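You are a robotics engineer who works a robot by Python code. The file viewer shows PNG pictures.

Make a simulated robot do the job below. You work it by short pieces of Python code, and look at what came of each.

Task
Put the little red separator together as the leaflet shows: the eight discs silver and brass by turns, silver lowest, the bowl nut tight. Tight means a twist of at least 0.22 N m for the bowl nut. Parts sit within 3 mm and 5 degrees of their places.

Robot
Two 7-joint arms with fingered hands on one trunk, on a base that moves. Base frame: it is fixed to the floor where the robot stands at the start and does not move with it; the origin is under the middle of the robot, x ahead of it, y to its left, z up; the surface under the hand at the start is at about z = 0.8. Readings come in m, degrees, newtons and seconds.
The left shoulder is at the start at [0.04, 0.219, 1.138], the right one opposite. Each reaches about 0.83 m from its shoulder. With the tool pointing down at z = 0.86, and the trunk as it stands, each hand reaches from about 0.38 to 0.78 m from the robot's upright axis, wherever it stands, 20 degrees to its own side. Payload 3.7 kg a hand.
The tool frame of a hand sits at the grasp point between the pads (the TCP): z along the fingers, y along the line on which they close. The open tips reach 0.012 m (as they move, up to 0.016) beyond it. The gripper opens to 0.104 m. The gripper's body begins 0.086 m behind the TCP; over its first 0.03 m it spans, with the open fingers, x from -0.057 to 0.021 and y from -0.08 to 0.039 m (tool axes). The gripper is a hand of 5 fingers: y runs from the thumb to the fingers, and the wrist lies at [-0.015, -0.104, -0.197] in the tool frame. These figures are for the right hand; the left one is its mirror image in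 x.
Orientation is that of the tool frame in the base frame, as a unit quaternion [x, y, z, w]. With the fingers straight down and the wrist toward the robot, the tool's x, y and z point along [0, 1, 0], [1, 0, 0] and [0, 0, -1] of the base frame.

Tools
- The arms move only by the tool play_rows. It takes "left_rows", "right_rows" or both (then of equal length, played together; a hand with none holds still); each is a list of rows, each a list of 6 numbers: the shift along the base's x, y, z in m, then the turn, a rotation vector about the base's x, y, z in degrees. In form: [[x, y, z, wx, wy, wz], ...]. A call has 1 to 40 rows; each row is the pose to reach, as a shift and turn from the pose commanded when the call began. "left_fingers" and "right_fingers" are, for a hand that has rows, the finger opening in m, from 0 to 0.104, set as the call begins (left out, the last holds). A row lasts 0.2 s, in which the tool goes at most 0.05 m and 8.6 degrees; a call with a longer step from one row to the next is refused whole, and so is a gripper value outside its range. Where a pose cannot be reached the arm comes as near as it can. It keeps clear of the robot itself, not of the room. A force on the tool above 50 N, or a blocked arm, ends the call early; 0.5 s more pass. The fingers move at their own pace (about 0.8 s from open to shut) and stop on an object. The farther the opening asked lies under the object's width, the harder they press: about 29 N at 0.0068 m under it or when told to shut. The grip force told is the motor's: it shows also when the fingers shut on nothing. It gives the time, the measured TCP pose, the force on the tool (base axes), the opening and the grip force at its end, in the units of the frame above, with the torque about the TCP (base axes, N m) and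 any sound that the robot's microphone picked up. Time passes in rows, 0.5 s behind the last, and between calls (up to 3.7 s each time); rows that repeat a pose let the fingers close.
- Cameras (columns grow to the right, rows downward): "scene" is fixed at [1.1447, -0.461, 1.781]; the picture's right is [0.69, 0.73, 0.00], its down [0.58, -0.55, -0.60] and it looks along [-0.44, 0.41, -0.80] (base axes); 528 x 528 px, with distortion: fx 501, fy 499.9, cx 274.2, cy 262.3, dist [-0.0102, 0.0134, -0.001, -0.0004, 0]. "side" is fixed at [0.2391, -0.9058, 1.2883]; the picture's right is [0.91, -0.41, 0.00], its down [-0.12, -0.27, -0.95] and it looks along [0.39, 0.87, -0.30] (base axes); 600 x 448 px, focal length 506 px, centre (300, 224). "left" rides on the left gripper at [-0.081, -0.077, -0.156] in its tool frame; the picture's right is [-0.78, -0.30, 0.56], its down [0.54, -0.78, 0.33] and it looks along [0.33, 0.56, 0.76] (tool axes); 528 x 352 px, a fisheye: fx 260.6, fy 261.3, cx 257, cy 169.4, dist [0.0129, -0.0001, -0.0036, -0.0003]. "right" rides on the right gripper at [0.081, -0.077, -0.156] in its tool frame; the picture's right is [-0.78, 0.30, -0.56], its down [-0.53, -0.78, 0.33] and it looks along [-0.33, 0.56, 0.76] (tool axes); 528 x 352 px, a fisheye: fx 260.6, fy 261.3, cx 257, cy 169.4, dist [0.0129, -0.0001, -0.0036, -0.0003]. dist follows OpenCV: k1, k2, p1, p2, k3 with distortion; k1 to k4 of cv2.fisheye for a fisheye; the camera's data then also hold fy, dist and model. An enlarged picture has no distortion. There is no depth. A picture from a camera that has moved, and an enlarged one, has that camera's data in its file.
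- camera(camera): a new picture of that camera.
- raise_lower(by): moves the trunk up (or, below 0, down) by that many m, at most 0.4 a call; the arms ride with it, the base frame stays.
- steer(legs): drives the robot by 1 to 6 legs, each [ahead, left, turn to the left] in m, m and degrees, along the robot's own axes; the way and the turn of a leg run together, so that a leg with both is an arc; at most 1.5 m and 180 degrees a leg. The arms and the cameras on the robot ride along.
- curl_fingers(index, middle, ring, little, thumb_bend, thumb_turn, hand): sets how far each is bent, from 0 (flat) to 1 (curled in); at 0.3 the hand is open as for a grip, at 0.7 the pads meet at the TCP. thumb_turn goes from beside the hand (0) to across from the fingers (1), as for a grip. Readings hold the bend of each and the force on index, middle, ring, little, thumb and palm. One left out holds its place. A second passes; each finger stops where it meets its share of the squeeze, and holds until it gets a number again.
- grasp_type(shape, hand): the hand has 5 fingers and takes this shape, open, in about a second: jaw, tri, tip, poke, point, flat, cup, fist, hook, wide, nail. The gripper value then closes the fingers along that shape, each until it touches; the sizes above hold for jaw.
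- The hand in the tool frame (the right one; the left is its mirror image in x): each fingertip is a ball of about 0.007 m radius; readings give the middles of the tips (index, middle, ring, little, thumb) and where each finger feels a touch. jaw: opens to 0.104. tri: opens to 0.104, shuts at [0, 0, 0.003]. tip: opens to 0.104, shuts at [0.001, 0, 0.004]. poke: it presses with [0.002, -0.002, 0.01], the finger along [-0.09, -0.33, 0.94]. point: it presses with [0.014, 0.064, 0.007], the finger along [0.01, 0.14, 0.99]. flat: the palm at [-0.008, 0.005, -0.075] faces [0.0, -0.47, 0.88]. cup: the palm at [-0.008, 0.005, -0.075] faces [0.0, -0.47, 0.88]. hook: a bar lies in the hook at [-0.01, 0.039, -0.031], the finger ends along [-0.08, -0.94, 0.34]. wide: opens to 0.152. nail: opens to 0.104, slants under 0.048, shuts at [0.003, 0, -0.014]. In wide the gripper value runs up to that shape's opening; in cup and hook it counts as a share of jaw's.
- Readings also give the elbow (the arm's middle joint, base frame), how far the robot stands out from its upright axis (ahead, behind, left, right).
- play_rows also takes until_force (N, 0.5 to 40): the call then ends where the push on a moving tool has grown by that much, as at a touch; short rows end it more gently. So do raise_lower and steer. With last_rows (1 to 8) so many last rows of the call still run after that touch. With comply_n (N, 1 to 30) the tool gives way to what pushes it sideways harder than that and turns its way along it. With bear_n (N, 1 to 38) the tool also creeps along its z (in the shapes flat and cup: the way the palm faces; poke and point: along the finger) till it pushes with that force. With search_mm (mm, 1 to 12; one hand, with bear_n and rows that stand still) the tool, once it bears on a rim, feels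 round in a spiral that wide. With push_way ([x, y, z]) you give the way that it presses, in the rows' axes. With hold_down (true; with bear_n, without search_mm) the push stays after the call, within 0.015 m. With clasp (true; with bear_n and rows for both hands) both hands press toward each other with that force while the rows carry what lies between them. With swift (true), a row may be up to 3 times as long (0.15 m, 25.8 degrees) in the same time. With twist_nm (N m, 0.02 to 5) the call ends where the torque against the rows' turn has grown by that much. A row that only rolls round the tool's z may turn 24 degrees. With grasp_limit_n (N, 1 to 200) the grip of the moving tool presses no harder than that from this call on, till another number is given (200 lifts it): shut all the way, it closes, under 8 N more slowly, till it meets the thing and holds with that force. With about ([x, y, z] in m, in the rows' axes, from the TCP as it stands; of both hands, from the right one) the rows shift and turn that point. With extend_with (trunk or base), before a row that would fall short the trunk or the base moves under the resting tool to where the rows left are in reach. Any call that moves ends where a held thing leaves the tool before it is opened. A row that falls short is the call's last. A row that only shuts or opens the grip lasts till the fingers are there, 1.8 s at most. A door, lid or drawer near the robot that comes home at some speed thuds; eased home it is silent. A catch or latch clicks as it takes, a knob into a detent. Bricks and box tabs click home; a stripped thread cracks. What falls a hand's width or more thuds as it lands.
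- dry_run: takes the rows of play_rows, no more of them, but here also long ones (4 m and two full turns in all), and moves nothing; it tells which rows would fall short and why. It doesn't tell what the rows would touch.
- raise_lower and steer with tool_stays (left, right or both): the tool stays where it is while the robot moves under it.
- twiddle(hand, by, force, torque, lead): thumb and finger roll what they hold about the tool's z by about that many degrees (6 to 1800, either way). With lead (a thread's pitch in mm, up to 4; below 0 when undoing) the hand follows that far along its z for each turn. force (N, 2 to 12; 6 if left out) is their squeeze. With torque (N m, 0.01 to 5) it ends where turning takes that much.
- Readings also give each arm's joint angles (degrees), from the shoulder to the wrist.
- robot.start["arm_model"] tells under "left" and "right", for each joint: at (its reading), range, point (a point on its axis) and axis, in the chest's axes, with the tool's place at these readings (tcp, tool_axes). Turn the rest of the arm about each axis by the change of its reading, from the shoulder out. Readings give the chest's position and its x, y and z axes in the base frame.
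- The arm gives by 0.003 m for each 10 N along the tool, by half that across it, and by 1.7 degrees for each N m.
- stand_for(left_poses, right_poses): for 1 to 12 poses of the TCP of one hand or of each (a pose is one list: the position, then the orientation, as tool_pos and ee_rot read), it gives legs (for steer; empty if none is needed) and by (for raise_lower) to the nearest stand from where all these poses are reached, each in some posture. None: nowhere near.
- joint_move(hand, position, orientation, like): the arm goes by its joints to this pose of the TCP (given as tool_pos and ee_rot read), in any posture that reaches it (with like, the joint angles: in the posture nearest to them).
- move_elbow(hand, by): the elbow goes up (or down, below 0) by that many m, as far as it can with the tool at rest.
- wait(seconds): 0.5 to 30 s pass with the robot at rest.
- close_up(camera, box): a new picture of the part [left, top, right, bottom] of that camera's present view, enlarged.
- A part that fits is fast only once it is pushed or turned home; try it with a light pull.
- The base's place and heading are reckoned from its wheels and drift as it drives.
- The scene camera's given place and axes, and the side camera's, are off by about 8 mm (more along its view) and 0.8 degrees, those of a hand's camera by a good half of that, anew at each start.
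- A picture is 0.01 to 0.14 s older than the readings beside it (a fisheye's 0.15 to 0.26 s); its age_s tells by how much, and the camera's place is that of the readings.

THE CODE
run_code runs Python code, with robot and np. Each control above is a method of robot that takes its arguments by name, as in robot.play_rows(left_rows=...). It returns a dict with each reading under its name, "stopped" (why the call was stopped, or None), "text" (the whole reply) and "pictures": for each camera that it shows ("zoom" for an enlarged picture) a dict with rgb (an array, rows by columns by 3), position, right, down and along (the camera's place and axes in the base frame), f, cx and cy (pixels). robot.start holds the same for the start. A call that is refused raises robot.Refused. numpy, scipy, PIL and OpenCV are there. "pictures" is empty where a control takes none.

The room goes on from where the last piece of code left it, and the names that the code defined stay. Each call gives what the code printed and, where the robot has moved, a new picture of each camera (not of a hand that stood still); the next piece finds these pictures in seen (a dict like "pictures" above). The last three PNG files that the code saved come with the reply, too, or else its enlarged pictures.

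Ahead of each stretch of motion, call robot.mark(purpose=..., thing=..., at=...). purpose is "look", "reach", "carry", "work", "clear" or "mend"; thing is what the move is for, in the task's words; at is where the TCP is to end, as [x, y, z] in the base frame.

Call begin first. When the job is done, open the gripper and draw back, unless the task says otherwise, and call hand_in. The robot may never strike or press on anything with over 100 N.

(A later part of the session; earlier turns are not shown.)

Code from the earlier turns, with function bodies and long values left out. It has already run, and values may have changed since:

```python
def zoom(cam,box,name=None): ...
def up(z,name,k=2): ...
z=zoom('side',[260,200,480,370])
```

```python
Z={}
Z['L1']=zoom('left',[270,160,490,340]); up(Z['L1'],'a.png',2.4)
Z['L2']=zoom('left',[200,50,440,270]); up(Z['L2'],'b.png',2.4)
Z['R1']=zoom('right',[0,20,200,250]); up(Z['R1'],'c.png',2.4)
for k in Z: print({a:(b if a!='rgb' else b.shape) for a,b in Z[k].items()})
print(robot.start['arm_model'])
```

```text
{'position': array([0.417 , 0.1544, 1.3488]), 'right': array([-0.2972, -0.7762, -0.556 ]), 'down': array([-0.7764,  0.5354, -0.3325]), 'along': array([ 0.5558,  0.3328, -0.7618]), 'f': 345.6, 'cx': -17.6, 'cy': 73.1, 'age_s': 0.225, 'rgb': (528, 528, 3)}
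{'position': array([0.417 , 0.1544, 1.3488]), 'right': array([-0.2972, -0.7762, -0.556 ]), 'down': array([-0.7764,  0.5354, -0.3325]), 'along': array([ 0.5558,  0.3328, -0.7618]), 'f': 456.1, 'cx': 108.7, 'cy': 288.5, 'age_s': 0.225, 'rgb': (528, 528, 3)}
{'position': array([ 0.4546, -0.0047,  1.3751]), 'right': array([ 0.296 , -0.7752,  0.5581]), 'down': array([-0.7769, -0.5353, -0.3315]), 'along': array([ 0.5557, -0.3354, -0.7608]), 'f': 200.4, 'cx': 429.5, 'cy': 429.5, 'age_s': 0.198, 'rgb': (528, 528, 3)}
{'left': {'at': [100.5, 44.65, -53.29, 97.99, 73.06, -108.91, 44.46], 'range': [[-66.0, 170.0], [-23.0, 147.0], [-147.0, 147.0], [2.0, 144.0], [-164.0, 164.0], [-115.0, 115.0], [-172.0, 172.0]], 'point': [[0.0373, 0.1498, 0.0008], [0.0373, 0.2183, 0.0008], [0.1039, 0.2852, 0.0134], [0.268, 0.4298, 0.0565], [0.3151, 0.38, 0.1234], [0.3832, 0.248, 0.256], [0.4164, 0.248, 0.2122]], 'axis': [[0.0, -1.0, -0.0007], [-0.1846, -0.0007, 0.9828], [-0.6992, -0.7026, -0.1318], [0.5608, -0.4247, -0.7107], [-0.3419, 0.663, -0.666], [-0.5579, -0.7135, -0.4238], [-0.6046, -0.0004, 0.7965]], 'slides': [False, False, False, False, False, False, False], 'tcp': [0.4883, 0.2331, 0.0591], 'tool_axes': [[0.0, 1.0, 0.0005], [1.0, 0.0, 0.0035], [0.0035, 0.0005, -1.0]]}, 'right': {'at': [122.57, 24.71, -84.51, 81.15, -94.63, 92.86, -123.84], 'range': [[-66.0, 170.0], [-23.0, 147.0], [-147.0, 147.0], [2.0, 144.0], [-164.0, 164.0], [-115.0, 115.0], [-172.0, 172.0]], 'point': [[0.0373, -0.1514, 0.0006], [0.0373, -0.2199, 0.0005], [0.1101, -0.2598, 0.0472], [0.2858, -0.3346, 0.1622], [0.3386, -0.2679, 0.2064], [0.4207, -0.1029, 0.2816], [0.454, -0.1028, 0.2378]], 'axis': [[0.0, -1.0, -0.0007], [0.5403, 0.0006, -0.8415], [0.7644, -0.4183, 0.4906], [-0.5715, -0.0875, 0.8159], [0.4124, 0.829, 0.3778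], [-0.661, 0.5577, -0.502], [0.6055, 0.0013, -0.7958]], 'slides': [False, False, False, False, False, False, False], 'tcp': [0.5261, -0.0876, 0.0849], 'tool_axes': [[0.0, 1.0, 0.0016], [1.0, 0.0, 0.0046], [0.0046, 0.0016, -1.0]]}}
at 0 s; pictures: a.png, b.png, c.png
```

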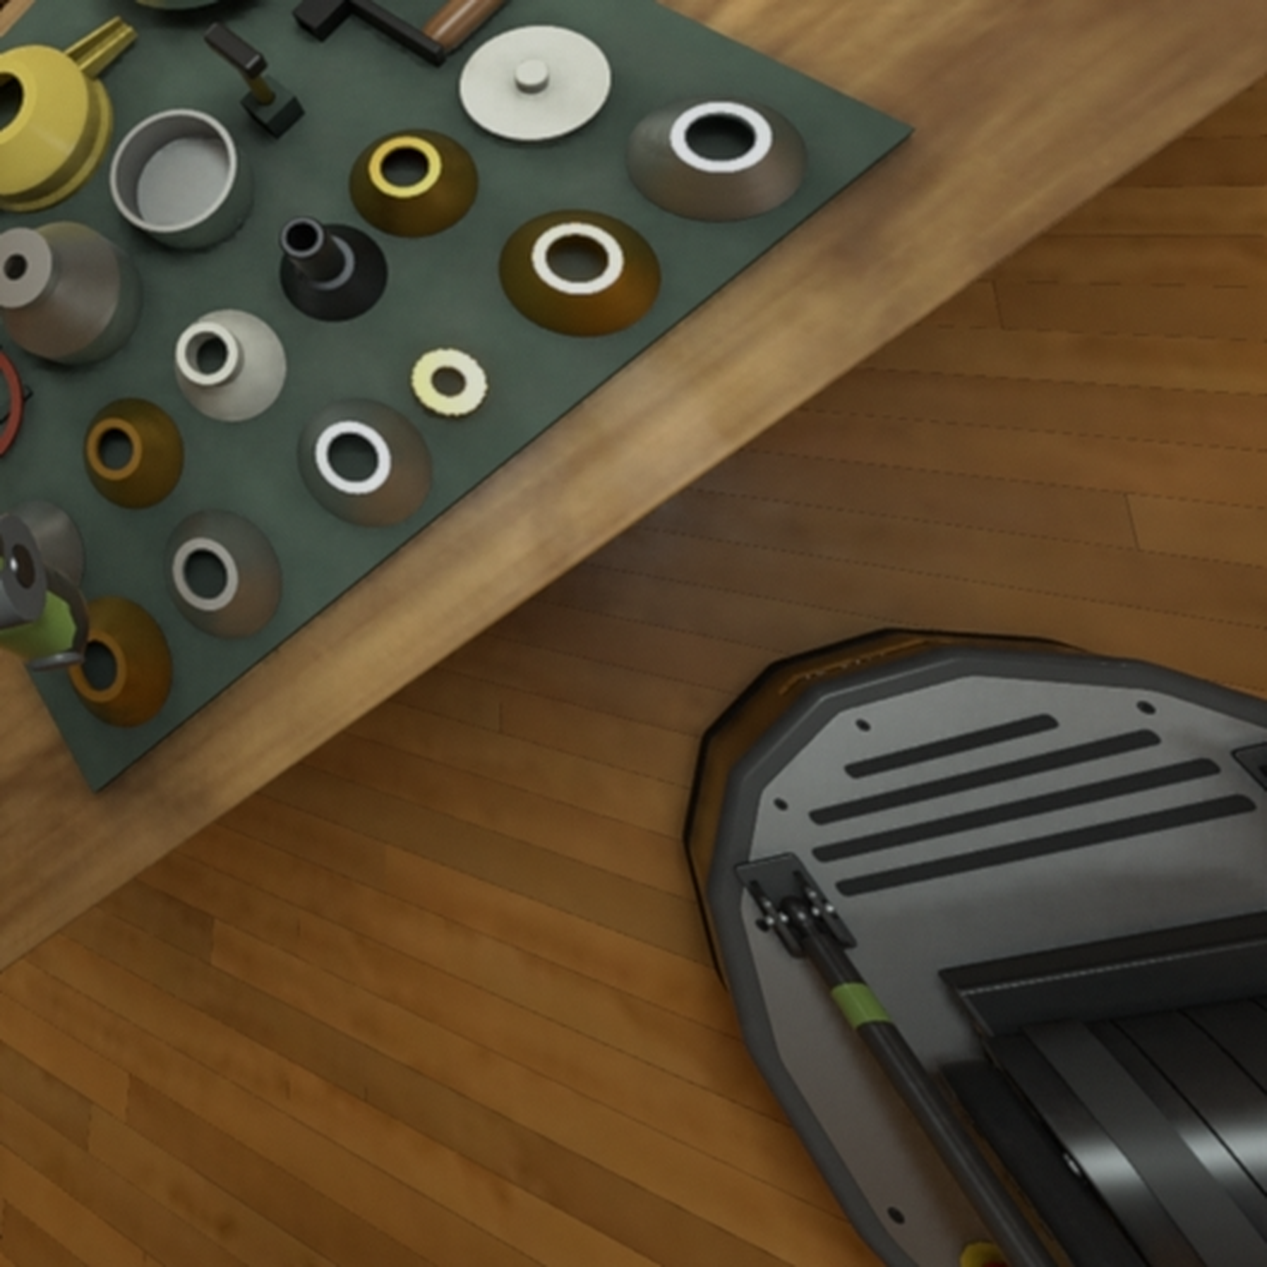

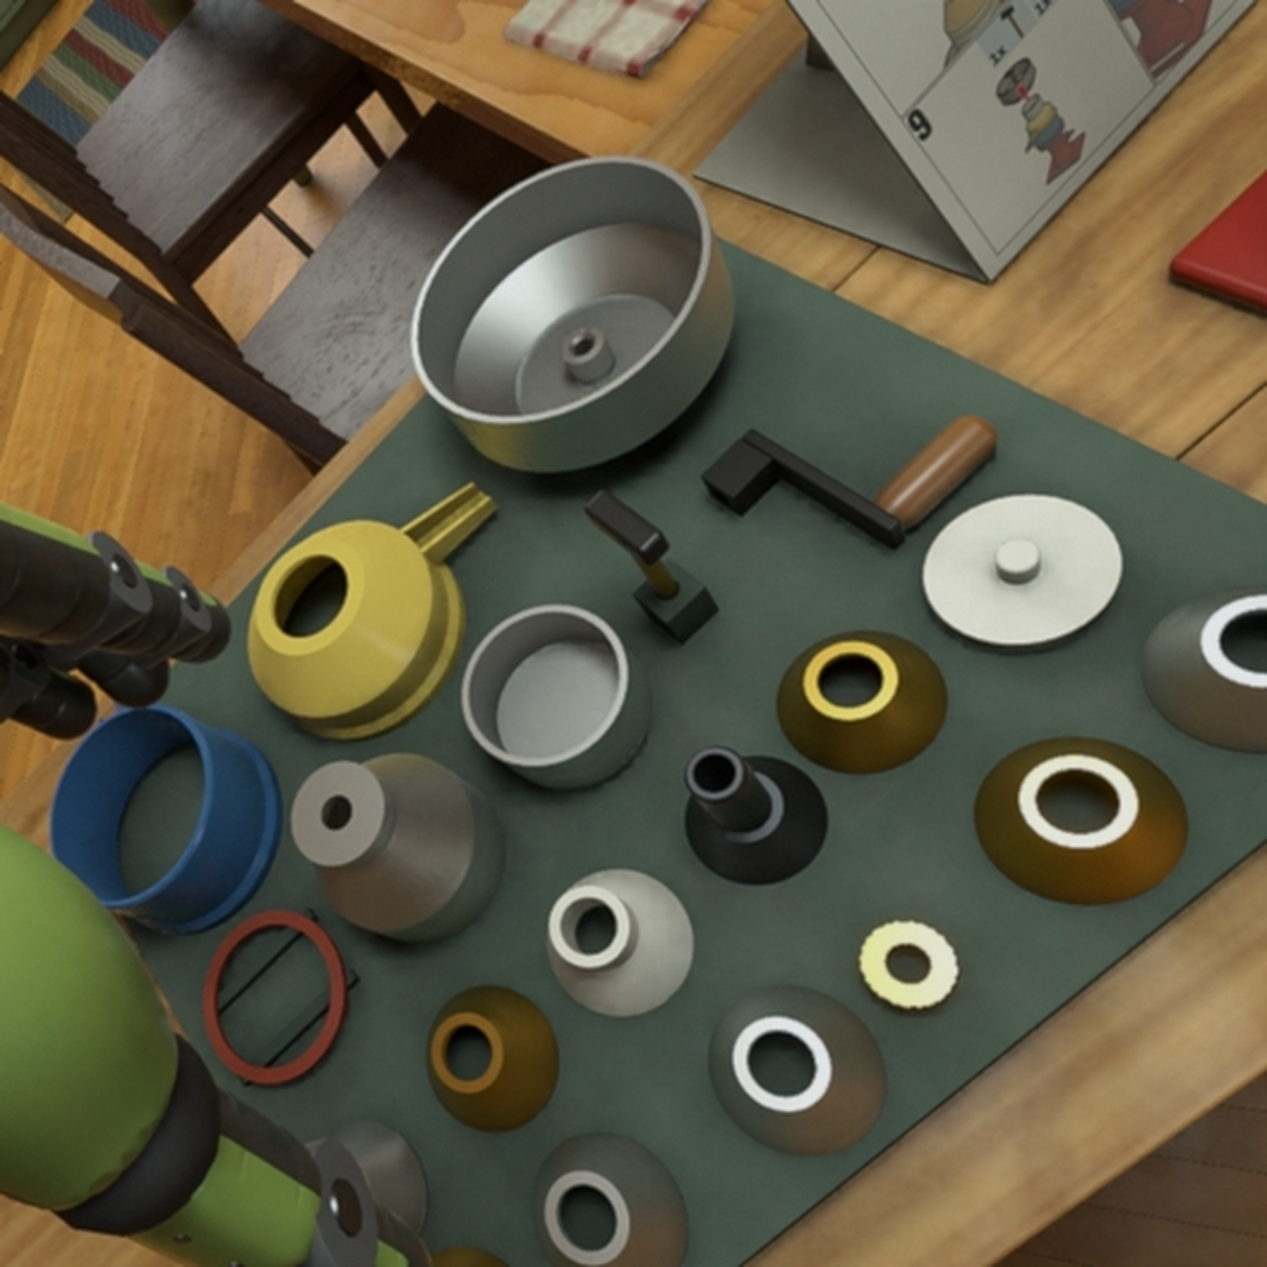

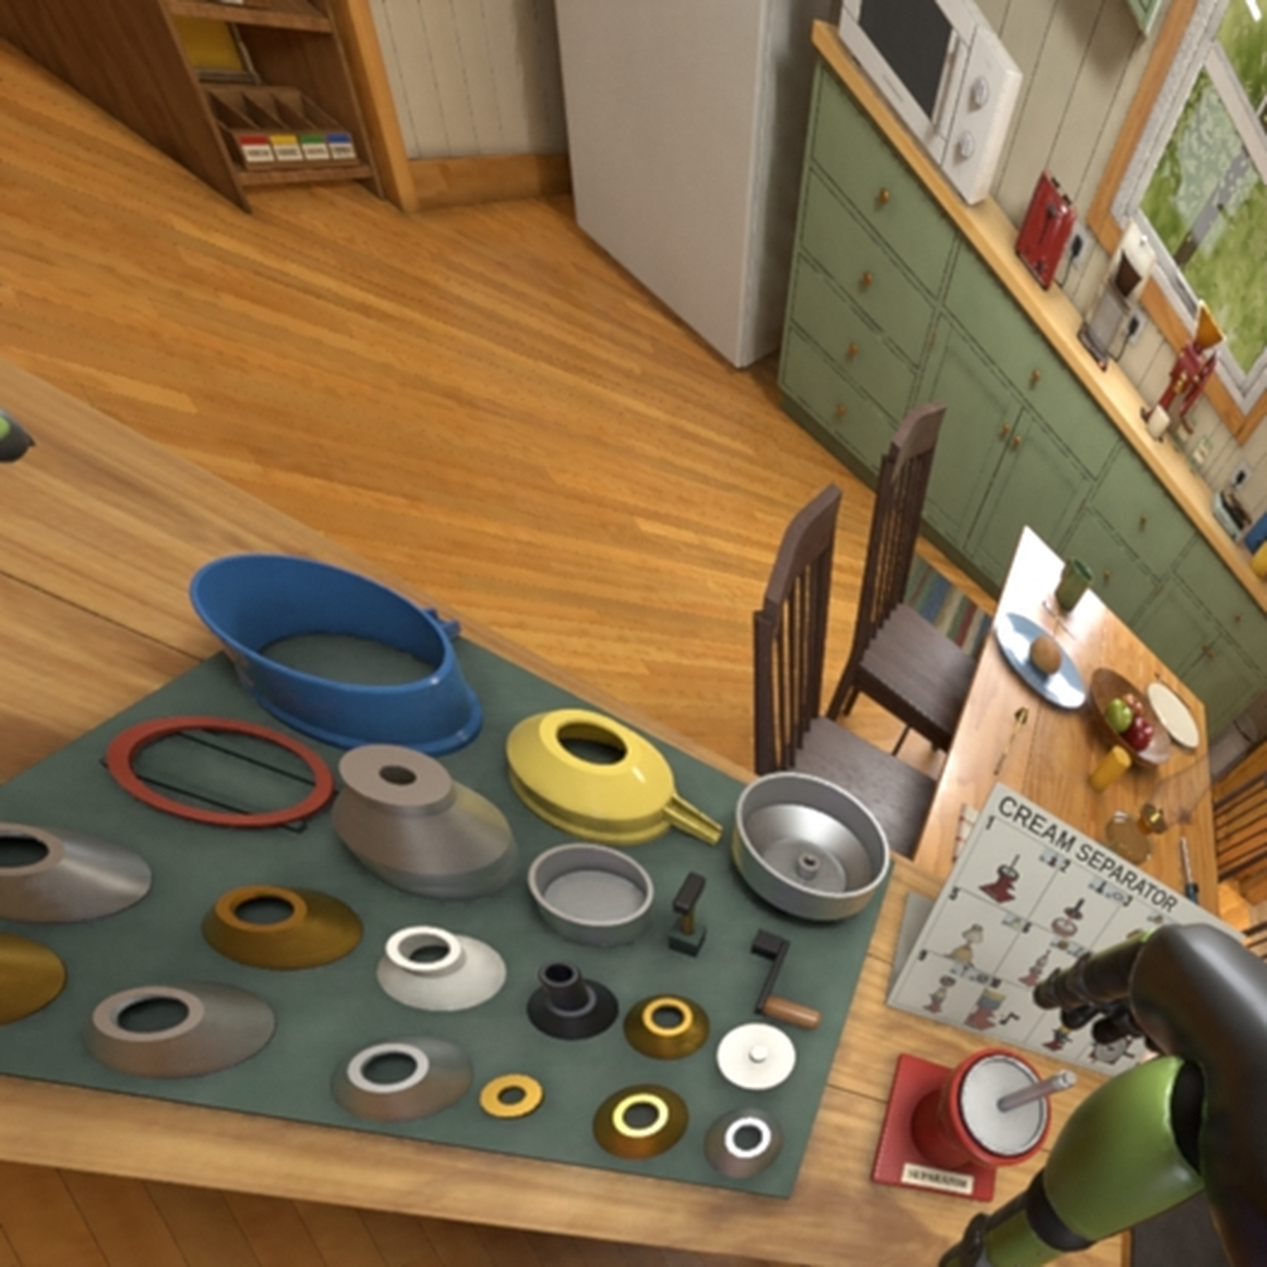

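```python
lib = r'''
import numpy as np, cv2
from PIL import Image, ImageDraw
from scipy.spatial.transform import Rotation as Rot
from scipy.optimize import least_squares
from scipy import ndimage
def camR(p):
    R=np.stack([p['right'],p['down'],p['along']],1).astype(float)
    u,s,vt=np.linalg.svd(R); return u@vt
CORR={k:np.zeros(6) for k in ['scene','side','left','right']}
def pose(p,corr=None):
    c=CORR[p['cam']] if corr is None else corr
    R=camR(p)
    return np.array(p['position'])+R@c[:3], R@Rot.from_rotvec(c[3:6]).as_matrix()
def proj(p,X,corr=None):
    t,R=pose(p,corr); X=np.asarray(X,float); q=(X-t)@R
    x=q[...,0]/q[...,2]; y=q[...,1]/q[...,2]
    m=p.get('model'); fy=p.get('fy',p['f'])
    if m=='fisheye':
        r=np.hypot(q[...,0],q[...,1])+1e-12; th=np.arctan2(r,q[...,2]); k=p['dist']
        td=th*(1+k[0]*th**2+k[1]*th**4+k[2]*th**6+k[3]*th**8); x=q[...,0]/r*td; y=q[...,1]/r*td
    elif m=='radial':
        k1,k2,p1,p2,k3=p['dist']; r2=x*x+y*y; g=1+k1*r2+k2*r2**2+k3*r2**3
        x,y=x*g+2*p1*x*y+p2*(r2+2*x*x), y*g+p1*(r2+2*y*y)+2*p2*x*y
    return np.stack([p['f']*x+p['cx']-0.5, fy*y+p['cy']-0.5],-1)
def ray(p,uv,corr=None):
    t,R=pose(p,corr); uv=np.asarray(uv,float)+0.5
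    fy=p.get('fy',p['f']); m=p.get('model')
    x=(uv[0]-p['cx'])/p['f']; y=(uv[1]-p['cy'])/fy
    if m=='fisheye':
        td=np.hypot(x,y); th=td; k=p['dist']
        for i in range(20): th=td/(1+k[0]*th**2+k[1]*th**4+k[2]*th**6+k[3]*th**8)
        d=np.array([x/td*np.sin(th),y/td*np.sin(th),np.cos(th)])
    elif m=='radial':
        K=np.array([[p['f'],0,p['cx']],[0,fy,p['cy']],[0,0,1]])
        a=cv2.undistortPoints(uv.reshape(1,1,2),K,np.array(p['dist'])).ravel(); d=np.array([a[0],a[1],1])
    else: d=np.array([x,y,1])
    d=R@d; return t,d/np.linalg.norm(d)
def onz(p,uv,z):
    t,d=ray(p,uv); return t+d*(z-t[2])/d[2]
def tri(obs):
    A=np.zeros((3,3)); b=np.zeros(3)
    for p,uv in obs:
        t,d=ray(p,uv); M=np.eye(3)-np.outer(d,d); A+=M; b+=M@t
    return np.linalg.solve(A,b)
def zoom(cam,box):
    r=robot.close_up(camera=cam,box=[int(round(b)) for b in box]); z=dict(r['pictures']['zoom']); z['cam']=cam; return z
def up(z,name,k=2):
    im=Image.fromarray(z['rgb']); im.resize((int(im.width*k),int(im.height*k)),Image.LANCZOS).save(name)
def circ(c,r,n=72,a0=0,a1=360):
    a=np.radians(np.linspace(a0,a1,n)); return np.array(c)+r*np.stack([np.cos(a),np.sin(a),0*a],1)
def draw(p,curves,name=None,k=2,crop=None,gamma=1.0):
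    rgb=p['rgb']
    if gamma!=1.0: rgb=(255*(rgb/255.)**gamma).astype(np.uint8)
    im=Image.fromarray(rgb); im=im.resize((int(im.width*k),int(im.height*k)),Image.BICUBIC); d=ImageDraw.Draw(im)
    cols=['cyan','magenta','lime','red','yellow']
    for i,c in enumerate(curves):
        c=np.atleast_2d(c); uv=(proj(p,c)+0.5)*k-0.5
        for u,v in uv:
            s=0.6 if len(c)>8 else 2.5
            d.ellipse([u-s,v-s,u+s,v+s],fill=cols[i%5])
    if crop: im=im.crop(crop)
    if name: im.save(name)
    return im
'''
open('lib.py','w').write(lib); exec(lib)
P0={k:dict(v,cam=k) for k,v in robot.start['pictures'].items()}
Z['L1']['cam']='left';Z['L2']['cam']='left';Z['R1']['cam']='right'
Z['S1']=zoom('scene',[215,135,385,305]);Z['S2']=zoom('scene',[315,160,485,330]);Z['S3']=zoom('scene',[150,250,280,380])
Z['D1']=zoom('side',[150,195,290,300]);Z['D2']=zoom('side',[230,195,400,322]);Z['D3']=zoom('side',[260,200,480,370])
obs={
'S1':(2,dict(d1=(675,102),d2=(834,149),d3=(583,210),d4=(753,282),d5=(456,350),top=(662,376),dist=(565,451),nut=(378,469),d6=(272,580),d7=(488,649),d8=(153,721),flo=(362,797),hood=(952,308),cham=(814,565),m1=(646,53))),
'S2':(2,dict(blue=(705,165),yel=(572,430),tank=(378,790),m3=(977,270),ring=(418,140),tankh=(354,862))),
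'S3':(2,dict(spin=(378,162),m2=(504,146),b1=(92,795),b2=(892,625))),
'D1':(2,dict(d1=(205,389),d2=(411,335),d3=(329,464),d4=(581,405),d5=(487,567),top=(720,433),dist=(875,403),nut=(604,685),d6=(780,734),d7=(1044,632),d8=(967,846),hood=(916,166),m1=(7,461))),
'D2':(2,dict(spin=(942,77),flo=(432,621),cham=(361,337),yel=(557,185),blue=(303,102))),
'D3':(2,dict(m2=(26,655),b2=(222,712))),
'L1':(2.4,dict(d3=(205,573),d4=(115,451),d5=(353,457),top=(208,354),dist=(301,237),nut=(449,382),d6=(577,258),d7=(404,166),d8=(721,136),flo=(532,73),hood=(16,266),m1=(96,792),m2=(913,129))),
'L2':(2.4,dict(yel=(311,597),cham=(546,687),ring=(276,996),tankh=(582,343))),
'R1':(2.4,dict(d3=(155,1012),d4=(262,908),d5=(388,1066),top=(422,947),dist=(559,972),nut=(511,1096),d6=(640,1115),d7=(666,1016),d8=(748,1138),flo=(759,1053),hood=(398,775),m2=(789,1196),yel=(592,742),spin=(1068,1078),tankh=(808,861),ring=(218,770))),
}
del obs['D3'][1]['b2']
O={}
for v,(k,d) in obs.items():
    for n,uv in d.items(): O.setdefault(n,[]).append((Z[v],(np.array(uv)+0.5)/k-0.5))
O={n:o for n,o in O.items() if len(o)>1}
names=list(O); X0=np.array([tri(O[n]) for n in names]); cams=list(CORR)
def res(x):
    C={c:x[6*i:6*i+6] for i,c in enumerate(cams)}; X=x[24:].reshape(-1,3); r=[]
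    for n,xx in zip(names,X):
        for p,uv in O[n]: r+=list((proj(p,xx,C[p['cam']])-uv)/0.7)
    for c in cams:
        s=1 if c in('scene','side') else 0.55
        r+=list(C[c][:3]/(0.005*s))+list(C[c][3:]/(np.radians(0.5)*s))
    return np.array(r)
s=least_squares(res,np.r_[np.zeros(24),X0.ravel()],loss='soft_l1',x_scale=0.01)
for i,c in enumerate(cams): CORR[c]=s.x[6*i:6*i+6]; print(c,np.round(CORR[c][:3]*1e3,1),np.round(np.degrees(CORR[c][3:]),2))
PT=dict(zip(names,s.x[24:].reshape(-1,3)))
for n in names: print(n,PT[n].round(4),[np.round(proj(p,PT[n])-uv,1).tolist() for p,uv in O[n]])
```

```text
scene [ 0.7 -4.1 -3.5] [0.12 0.08 0.31]
side [-2.1  4.3  1.9] [ 0.18 -0.59  0.1 ]
left [ 0.7 -1.4  1.5] [-0.05 -0.23  0.07]
right [ 0.1  0.5 -1.3] [-0.27  0.15 -0.43]
d1 [0.4411 0.4035 0.8451] [[-0.1, -0.6], [0.2, 0.2]]
d2 [0.5124 0.4318 0.8447] [[-0.0, -0.3], [0.1, 0.1]]
d3 [0.4627 0.3208 0.8445] [[0.1, 0.6], [0.3, -0.2], [0.5, -0.1], [-2.1, 0.5]]
d4 [0.5448 0.3419 0.8445] [[0.2, -0.1], [-0.3, 0.1], [0.2, -1.3], [-0.0, -0.1]]
d5 [0.4854 0.2195 0.844 ] [[0.2, 0.7], [-0.2, -0.3], [0.0, 0.0], [0.0, 0.4]]
top [0.5655 0.2603 0.8587] [[0.2, 0.4], [-0.6, -0.2], [-0.3, -0.3], [0.4, 0.4]]
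dist [0.5872 0.178  0.8909] [[0.4, 0.1], [-0.1, -0.1], [0.5, -0.1], [-0.1, 0.4]]
nut [0.5015 0.158  0.8291] [[0.1, 0.1], [-0.2, 0.0], [0.3, -0.3], [-0.1, -0.5]]
d6 [0.5258 0.0753 0.8433] [[-0.3, 0.9], [-0.1, -0.3], [-0.1, 0.2], [-0.1, -0.2]]
d7 [0.6114 0.1125 0.8431] [[0.1, 1.3], [-0.2, -0.4], [0.1, 0.5], [0.2, 0.0]]
d8 [ 0.5467 -0.007   0.8432] [[-0.7, 1.1], [-0.0, -0.3], [-0.2, 0.4], [-0.5, -0.5]]
flo [0.6251 0.0307 0.838 ] [[-0.1, -1.4], [0.3, 0.6], [-0.1, -0.5], [-0.3, -0.6]]
hood [0.6527 0.3307 0.9117] [[0.1, 0.2], [0.1, -0.2], [0.4, 0.3], [-0.2, 0.0]]
cham [0.6792 0.2255 0.8611] [[-0.4, 0.1], [-0.0, 0.0], [-1.0, -0.1]]
m1 [0.3844 0.4473 0.8151] [[-0.3, -1.1], [0.4, 0.4], [-0.3, 0.1]]
blue [0.7472 0.4632 0.8815] [[0.0, 0.6], [-0.4, -0.4]]
yel [0.7958 0.3103 0.8799] [[0.1, -1.2], [0.3, 0.5], [0.1, -0.2], [0.0, 0.1]]
ring [0.6237 0.445  0.8228] [[-0.1, -0.2], [-1.1, 0.9], [2.8, 0.1]]
tankh [0.8554 0.1151 0.8478] [[0.2, -0.1], [0.8, 0.2], [0.4, -0.2]]
spin [ 0.664  -0.1955  1.0623] [[-0.0, -0.2], [0.1, 0.2], [0.4, -0.4]]
m2 [ 0.5188 -0.0728  0.8122] [[-0.0, -1.3], [0.5, 0.8], [-0.1, -0.3], [0.0, 0.1]]
at 0 s; pictures: 021_zoom.png, 022_zoom.png, 023_zoom.png
```

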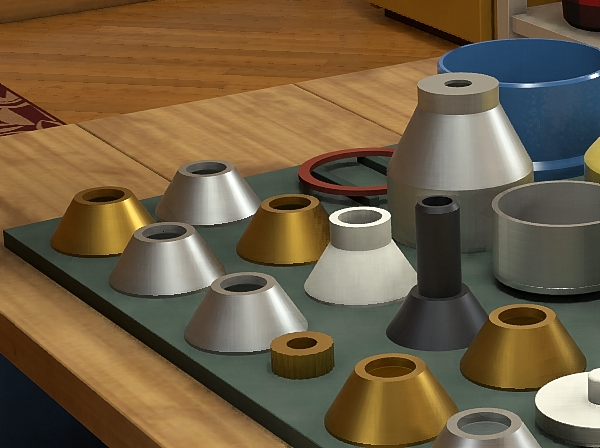

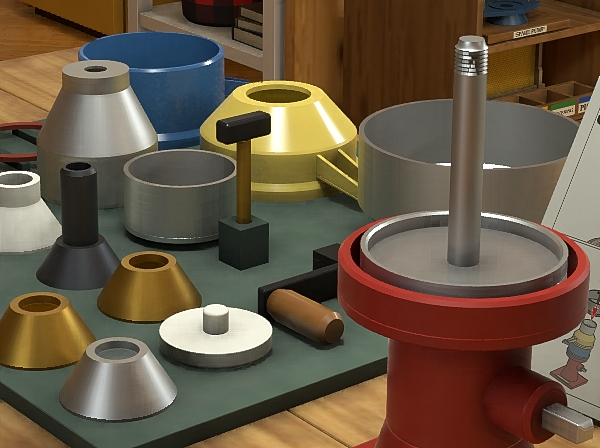

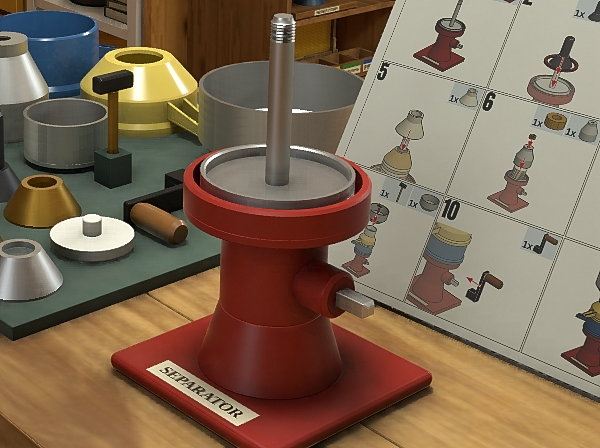

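```python
# constrain discs to a level plane
disc=['d%d'%i for i in range(1,9)]
def res2(x):
    r=list(res(x)); X=dict(zip(names,x[24:].reshape(-1,3))); zs=np.array([X[d][2] for d in disc])
    r+=list((zs-zs.mean())/0.0002); r.append((X['m1'][2]-X['m2'][2])/0.0005)
    return np.array(r)
s=least_squares(res2,s.x,loss='soft_l1',x_scale=0.01)
for i,c in enumerate(cams): CORR[c]=s.x[6*i:6*i+6]; print(c,np.round(CORR[c][:3]*1e3,1),np.round(np.degrees(CORR[c][3:]),2))
PT=dict(zip(names,s.x[24:].reshape(-1,3)))
for n in names: print(n,PT[n].round(4))
def ortho(cam,c,half=0.06,z0=0.80,z1=0.92,ppm=8000,p=None,gamma=0.8):
    # resample onto the vertical plane through axis c facing the camera; grid in mm
    if p is None:
        pf=P0[cam]; 
        t,_=pose(pf); d=np.array([c[0],c[1],0])-np.array([t[0],t[1],0]); d/=np.linalg.norm(d); e=np.array([d[1],-d[0],0])
        cs=np.array([[c[0],c[1],z]+e*a for z in (z0,z1) for a in (-half,half)]); uv=proj(pf,cs)
        p=zoom(cam,[max(0,uv[:,0].min()-1),max(0,uv[:,1].min()-1),uv[:,0].max()+1,uv[:,1].max()+1])
    t,_=pose(p); d=np.array([c[0],c[1],0])-np.array([t[0],t[1],0]); d/=np.linalg.norm(d); e=np.array([d[1],-d[0],0])
    a=np.arange(-half,half,1/ppm); zz=np.arange(z1,z0,-1/ppm)
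    X=np.array([c[0],c[1],0])+a[None,:,None]*e+zz[:,None,None]*np.array([0,0,1.])
    uv=proj(p,X).astype(np.float32); im=cv2.remap(p['rgb'],uv[...,0],uv[...,1],cv2.INTER_CUBIC)
    im=(255*(im/255.)**gamma).astype(np.uint8)
    im=Image.fromarray(im); dr=ImageDraw.Draw(im,'RGBA')
    for g in np.arange(np.ceil(-half*100),half*100):
        u=(g/100+half)*ppm; dr.line([u,0,u,im.height],fill=(0,255,255,150 if g==0 else 60)); dr.text((u+2,2),'%d'%(g*10),fill='white')
    for g in np.arange(np.ceil(z0*100),z1*100):
        v=(z1-g/100)*ppm; dr.line([0,v,im.width,v],fill=(0,255,255,60)); dr.text((2,v-11),'%d'%(g*10),fill='white')
    return im
def tile(ims,name,cols=None):
    cols=cols or len(ims); rows=-(-len(ims)//cols); w=max(i.width for i in ims); h=max(i.height for i in ims)
    o=Image.new('RGB',(w*cols,h*rows))
    for i,m in enumerate(ims): o.paste(m,((i%cols)*w,(i//cols)*h))
    o.save(name)
tile([ortho('side',PT[n],0.04,0.80,0.90,6000) for n in ['d8','top','dist','nut','flo','cham']],'a.png',3)
tile([ortho('side',PT[n],0.07,0.80,0.92,5000) for n in ['hood','yel','blue','ring']],'b.png',2)
ortho('side',PT['spin'],0.12,0.78,1.08,4500).save('c.png')
```

```text
scene [ 0.2 -7.1 -3.8] [-0.07  0.1   0.35]
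side [-2.2  2.3  1. ] [ 0.05 -0.56 -0.1 ]
left [ 0.8 -1.3  2.1] [-0.03 -0.17 -0.  ]
right [ 0.   0.5 -0.9] [-0.26  0.21 -0.5 ]
d1 [0.4414 0.4038 0.8425]
d2 [0.5128 0.4318 0.8424]
d3 [0.4631 0.3207 0.8424]
d4 [0.5452 0.3419 0.8424]
d5 [0.4858 0.2191 0.8424]
top [0.566  0.26   0.8572]
dist [0.5876 0.1776 0.8898]
nut [0.502  0.1575 0.8277]
d6 [0.5263 0.0747 0.8424]
d7 [0.6119 0.1119 0.8424]
d8 [ 0.5473 -0.0076  0.8425]
flo [0.6256 0.03   0.8374]
hood [0.6531 0.3306 0.9102]
cham [0.6797 0.2251 0.86  ]
m1 [0.3846 0.4478 0.812 ]
blue [0.7477 0.4633 0.8796]
yel [0.7963 0.31   0.8788]
ring [0.6243 0.4449 0.8209]
tankh [0.8559 0.1146 0.8472]
spin [ 0.6641 -0.1958  1.0629]
m2 [ 0.5194 -0.0736  0.8119]
at 0 s; pictures: a.png, b.png, c.png
```

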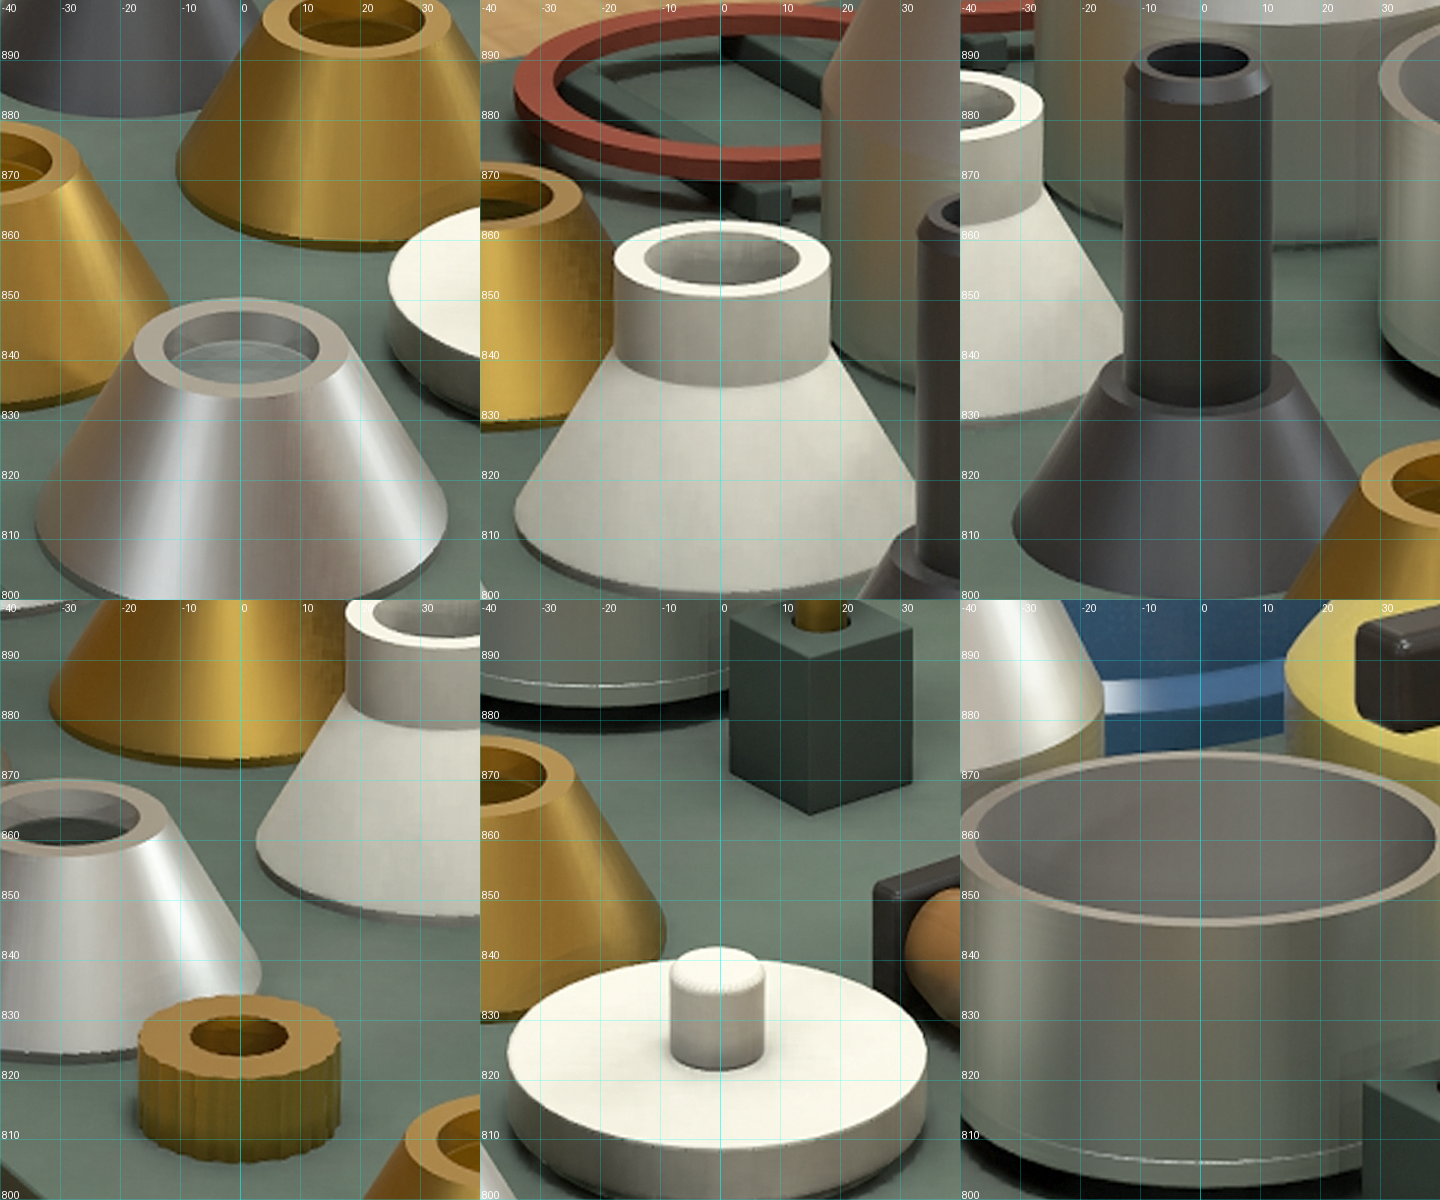

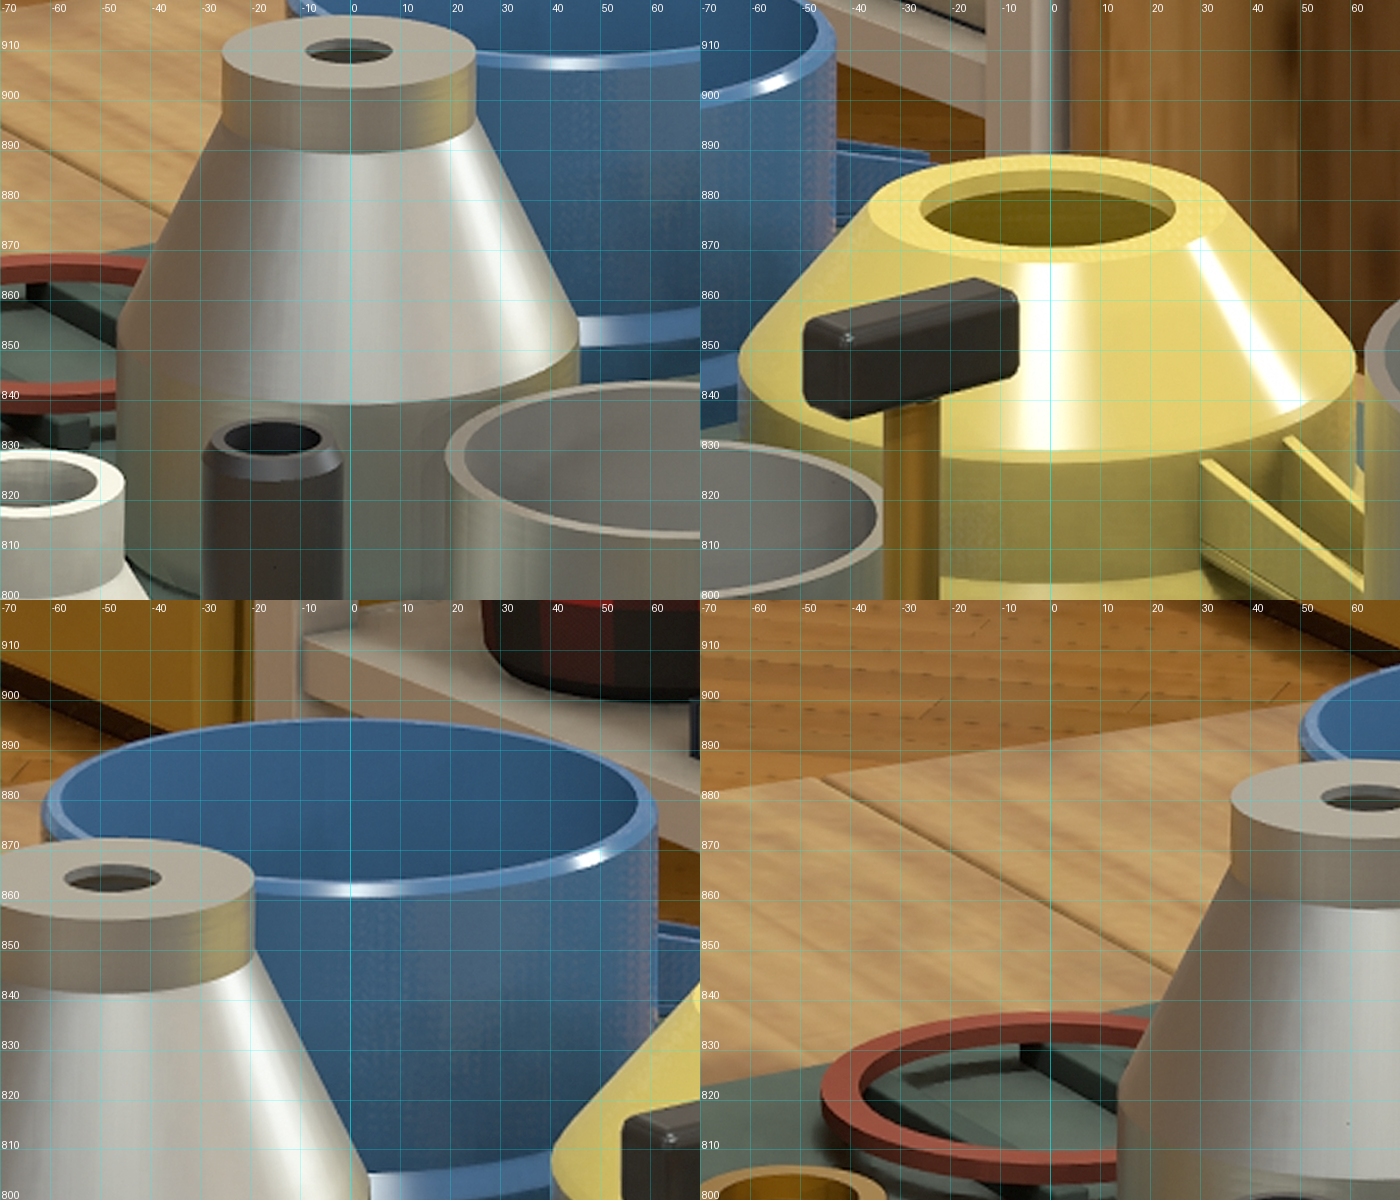

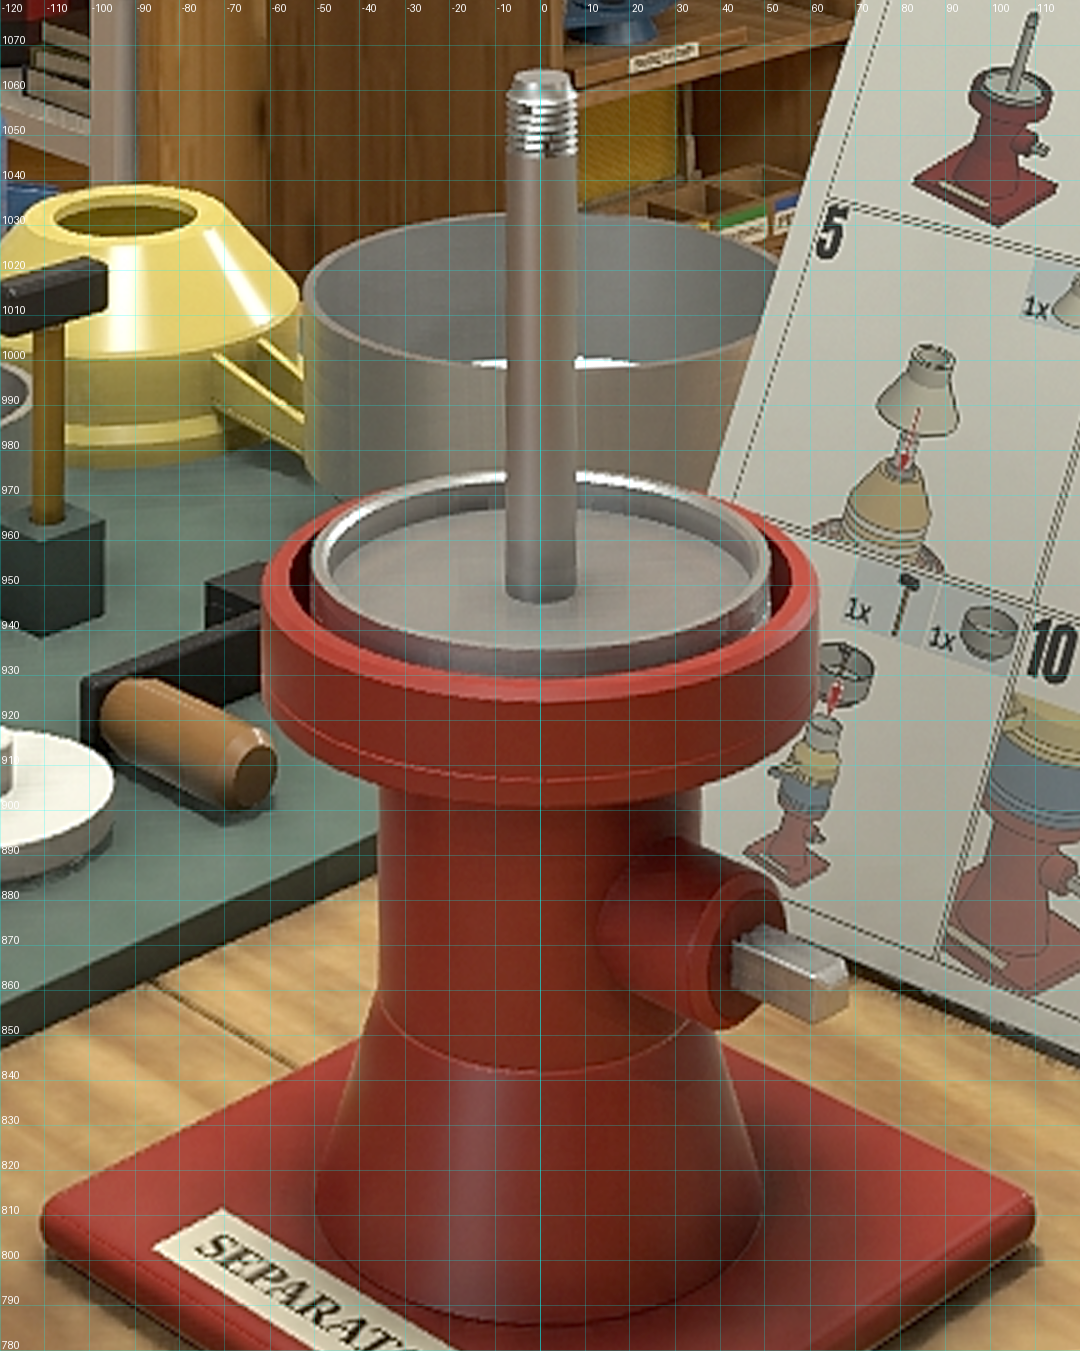

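```python
def topv(cam,c,half,z,ppm=5000,p=None,gamma=0.8,step=0.01,pf=None):
    if p is None:
        pf=pf or P0[cam]; cs=np.array([[c[0]+a,c[1]+b,z] for a in(-half,half) for b in(-half,half)]); uv=proj(pf,cs)
        H,W=pf['rgb'].shape[:2]
        p=zoom(cam,[max(0,uv[:,0].min()-1),max(0,uv[:,1].min()-1),min(W,uv[:,0].max()+1),min(H,uv[:,1].max()+1)])
    a=np.arange(half,-half,-1/ppm)
    X=np.stack([c[0]+a[:,None]+0*a[None,:],c[1]+a[None,:]+0*a[:,None],np.full((len(a),len(a)),z)],-1)
    uv=proj(p,X).astype(np.float32); im=cv2.remap(p['rgb'],uv[...,0],uv[...,1],cv2.INTER_CUBIC)
    im=Image.fromarray((255*(im/255.)**gamma).astype(np.uint8)); dr=ImageDraw.Draw(im,'RGBA')
    for g in np.arange(np.ceil((c[0]-half)/step),(c[0]+half)/step):
        v=(c[0]+half-g*step)*ppm; dr.line([0,v,im.width,v],fill=(0,255,255,50)); dr.text((2,v-11),'%d'%round(g*step*1000),fill='white')
    for g in np.arange(np.ceil((c[1]-half)/step),(c[1]+half)/step):
        u=(c[1]+half-g*step)*ppm; dr.line([u,0,u,im.height],fill=(0,255,255,50)); dr.text((u+2,2),'%d'%round(g*step*1000),fill='white')
    return im
Z['LF']=zoom('side',[505,305,590,385]); up(Z['LF'],'a.png',2.5)
topv('scene',(0.62,0.05),0.62,0.80,1000,step=0.05).save('b.png')
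tile([topv('scene',(0.72,0.10),0.11,0.83,3200),topv('left',(0.72,0.10),0.11,0.83,3200),topv('scene',(0.664,-0.196),0.11,0.812,3200),topv('right',(0.664,-0.196),0.11,0.812,3200)],'c.png',2)
```

```text
at 0 s; pictures: a.png, b.png, c.png
```

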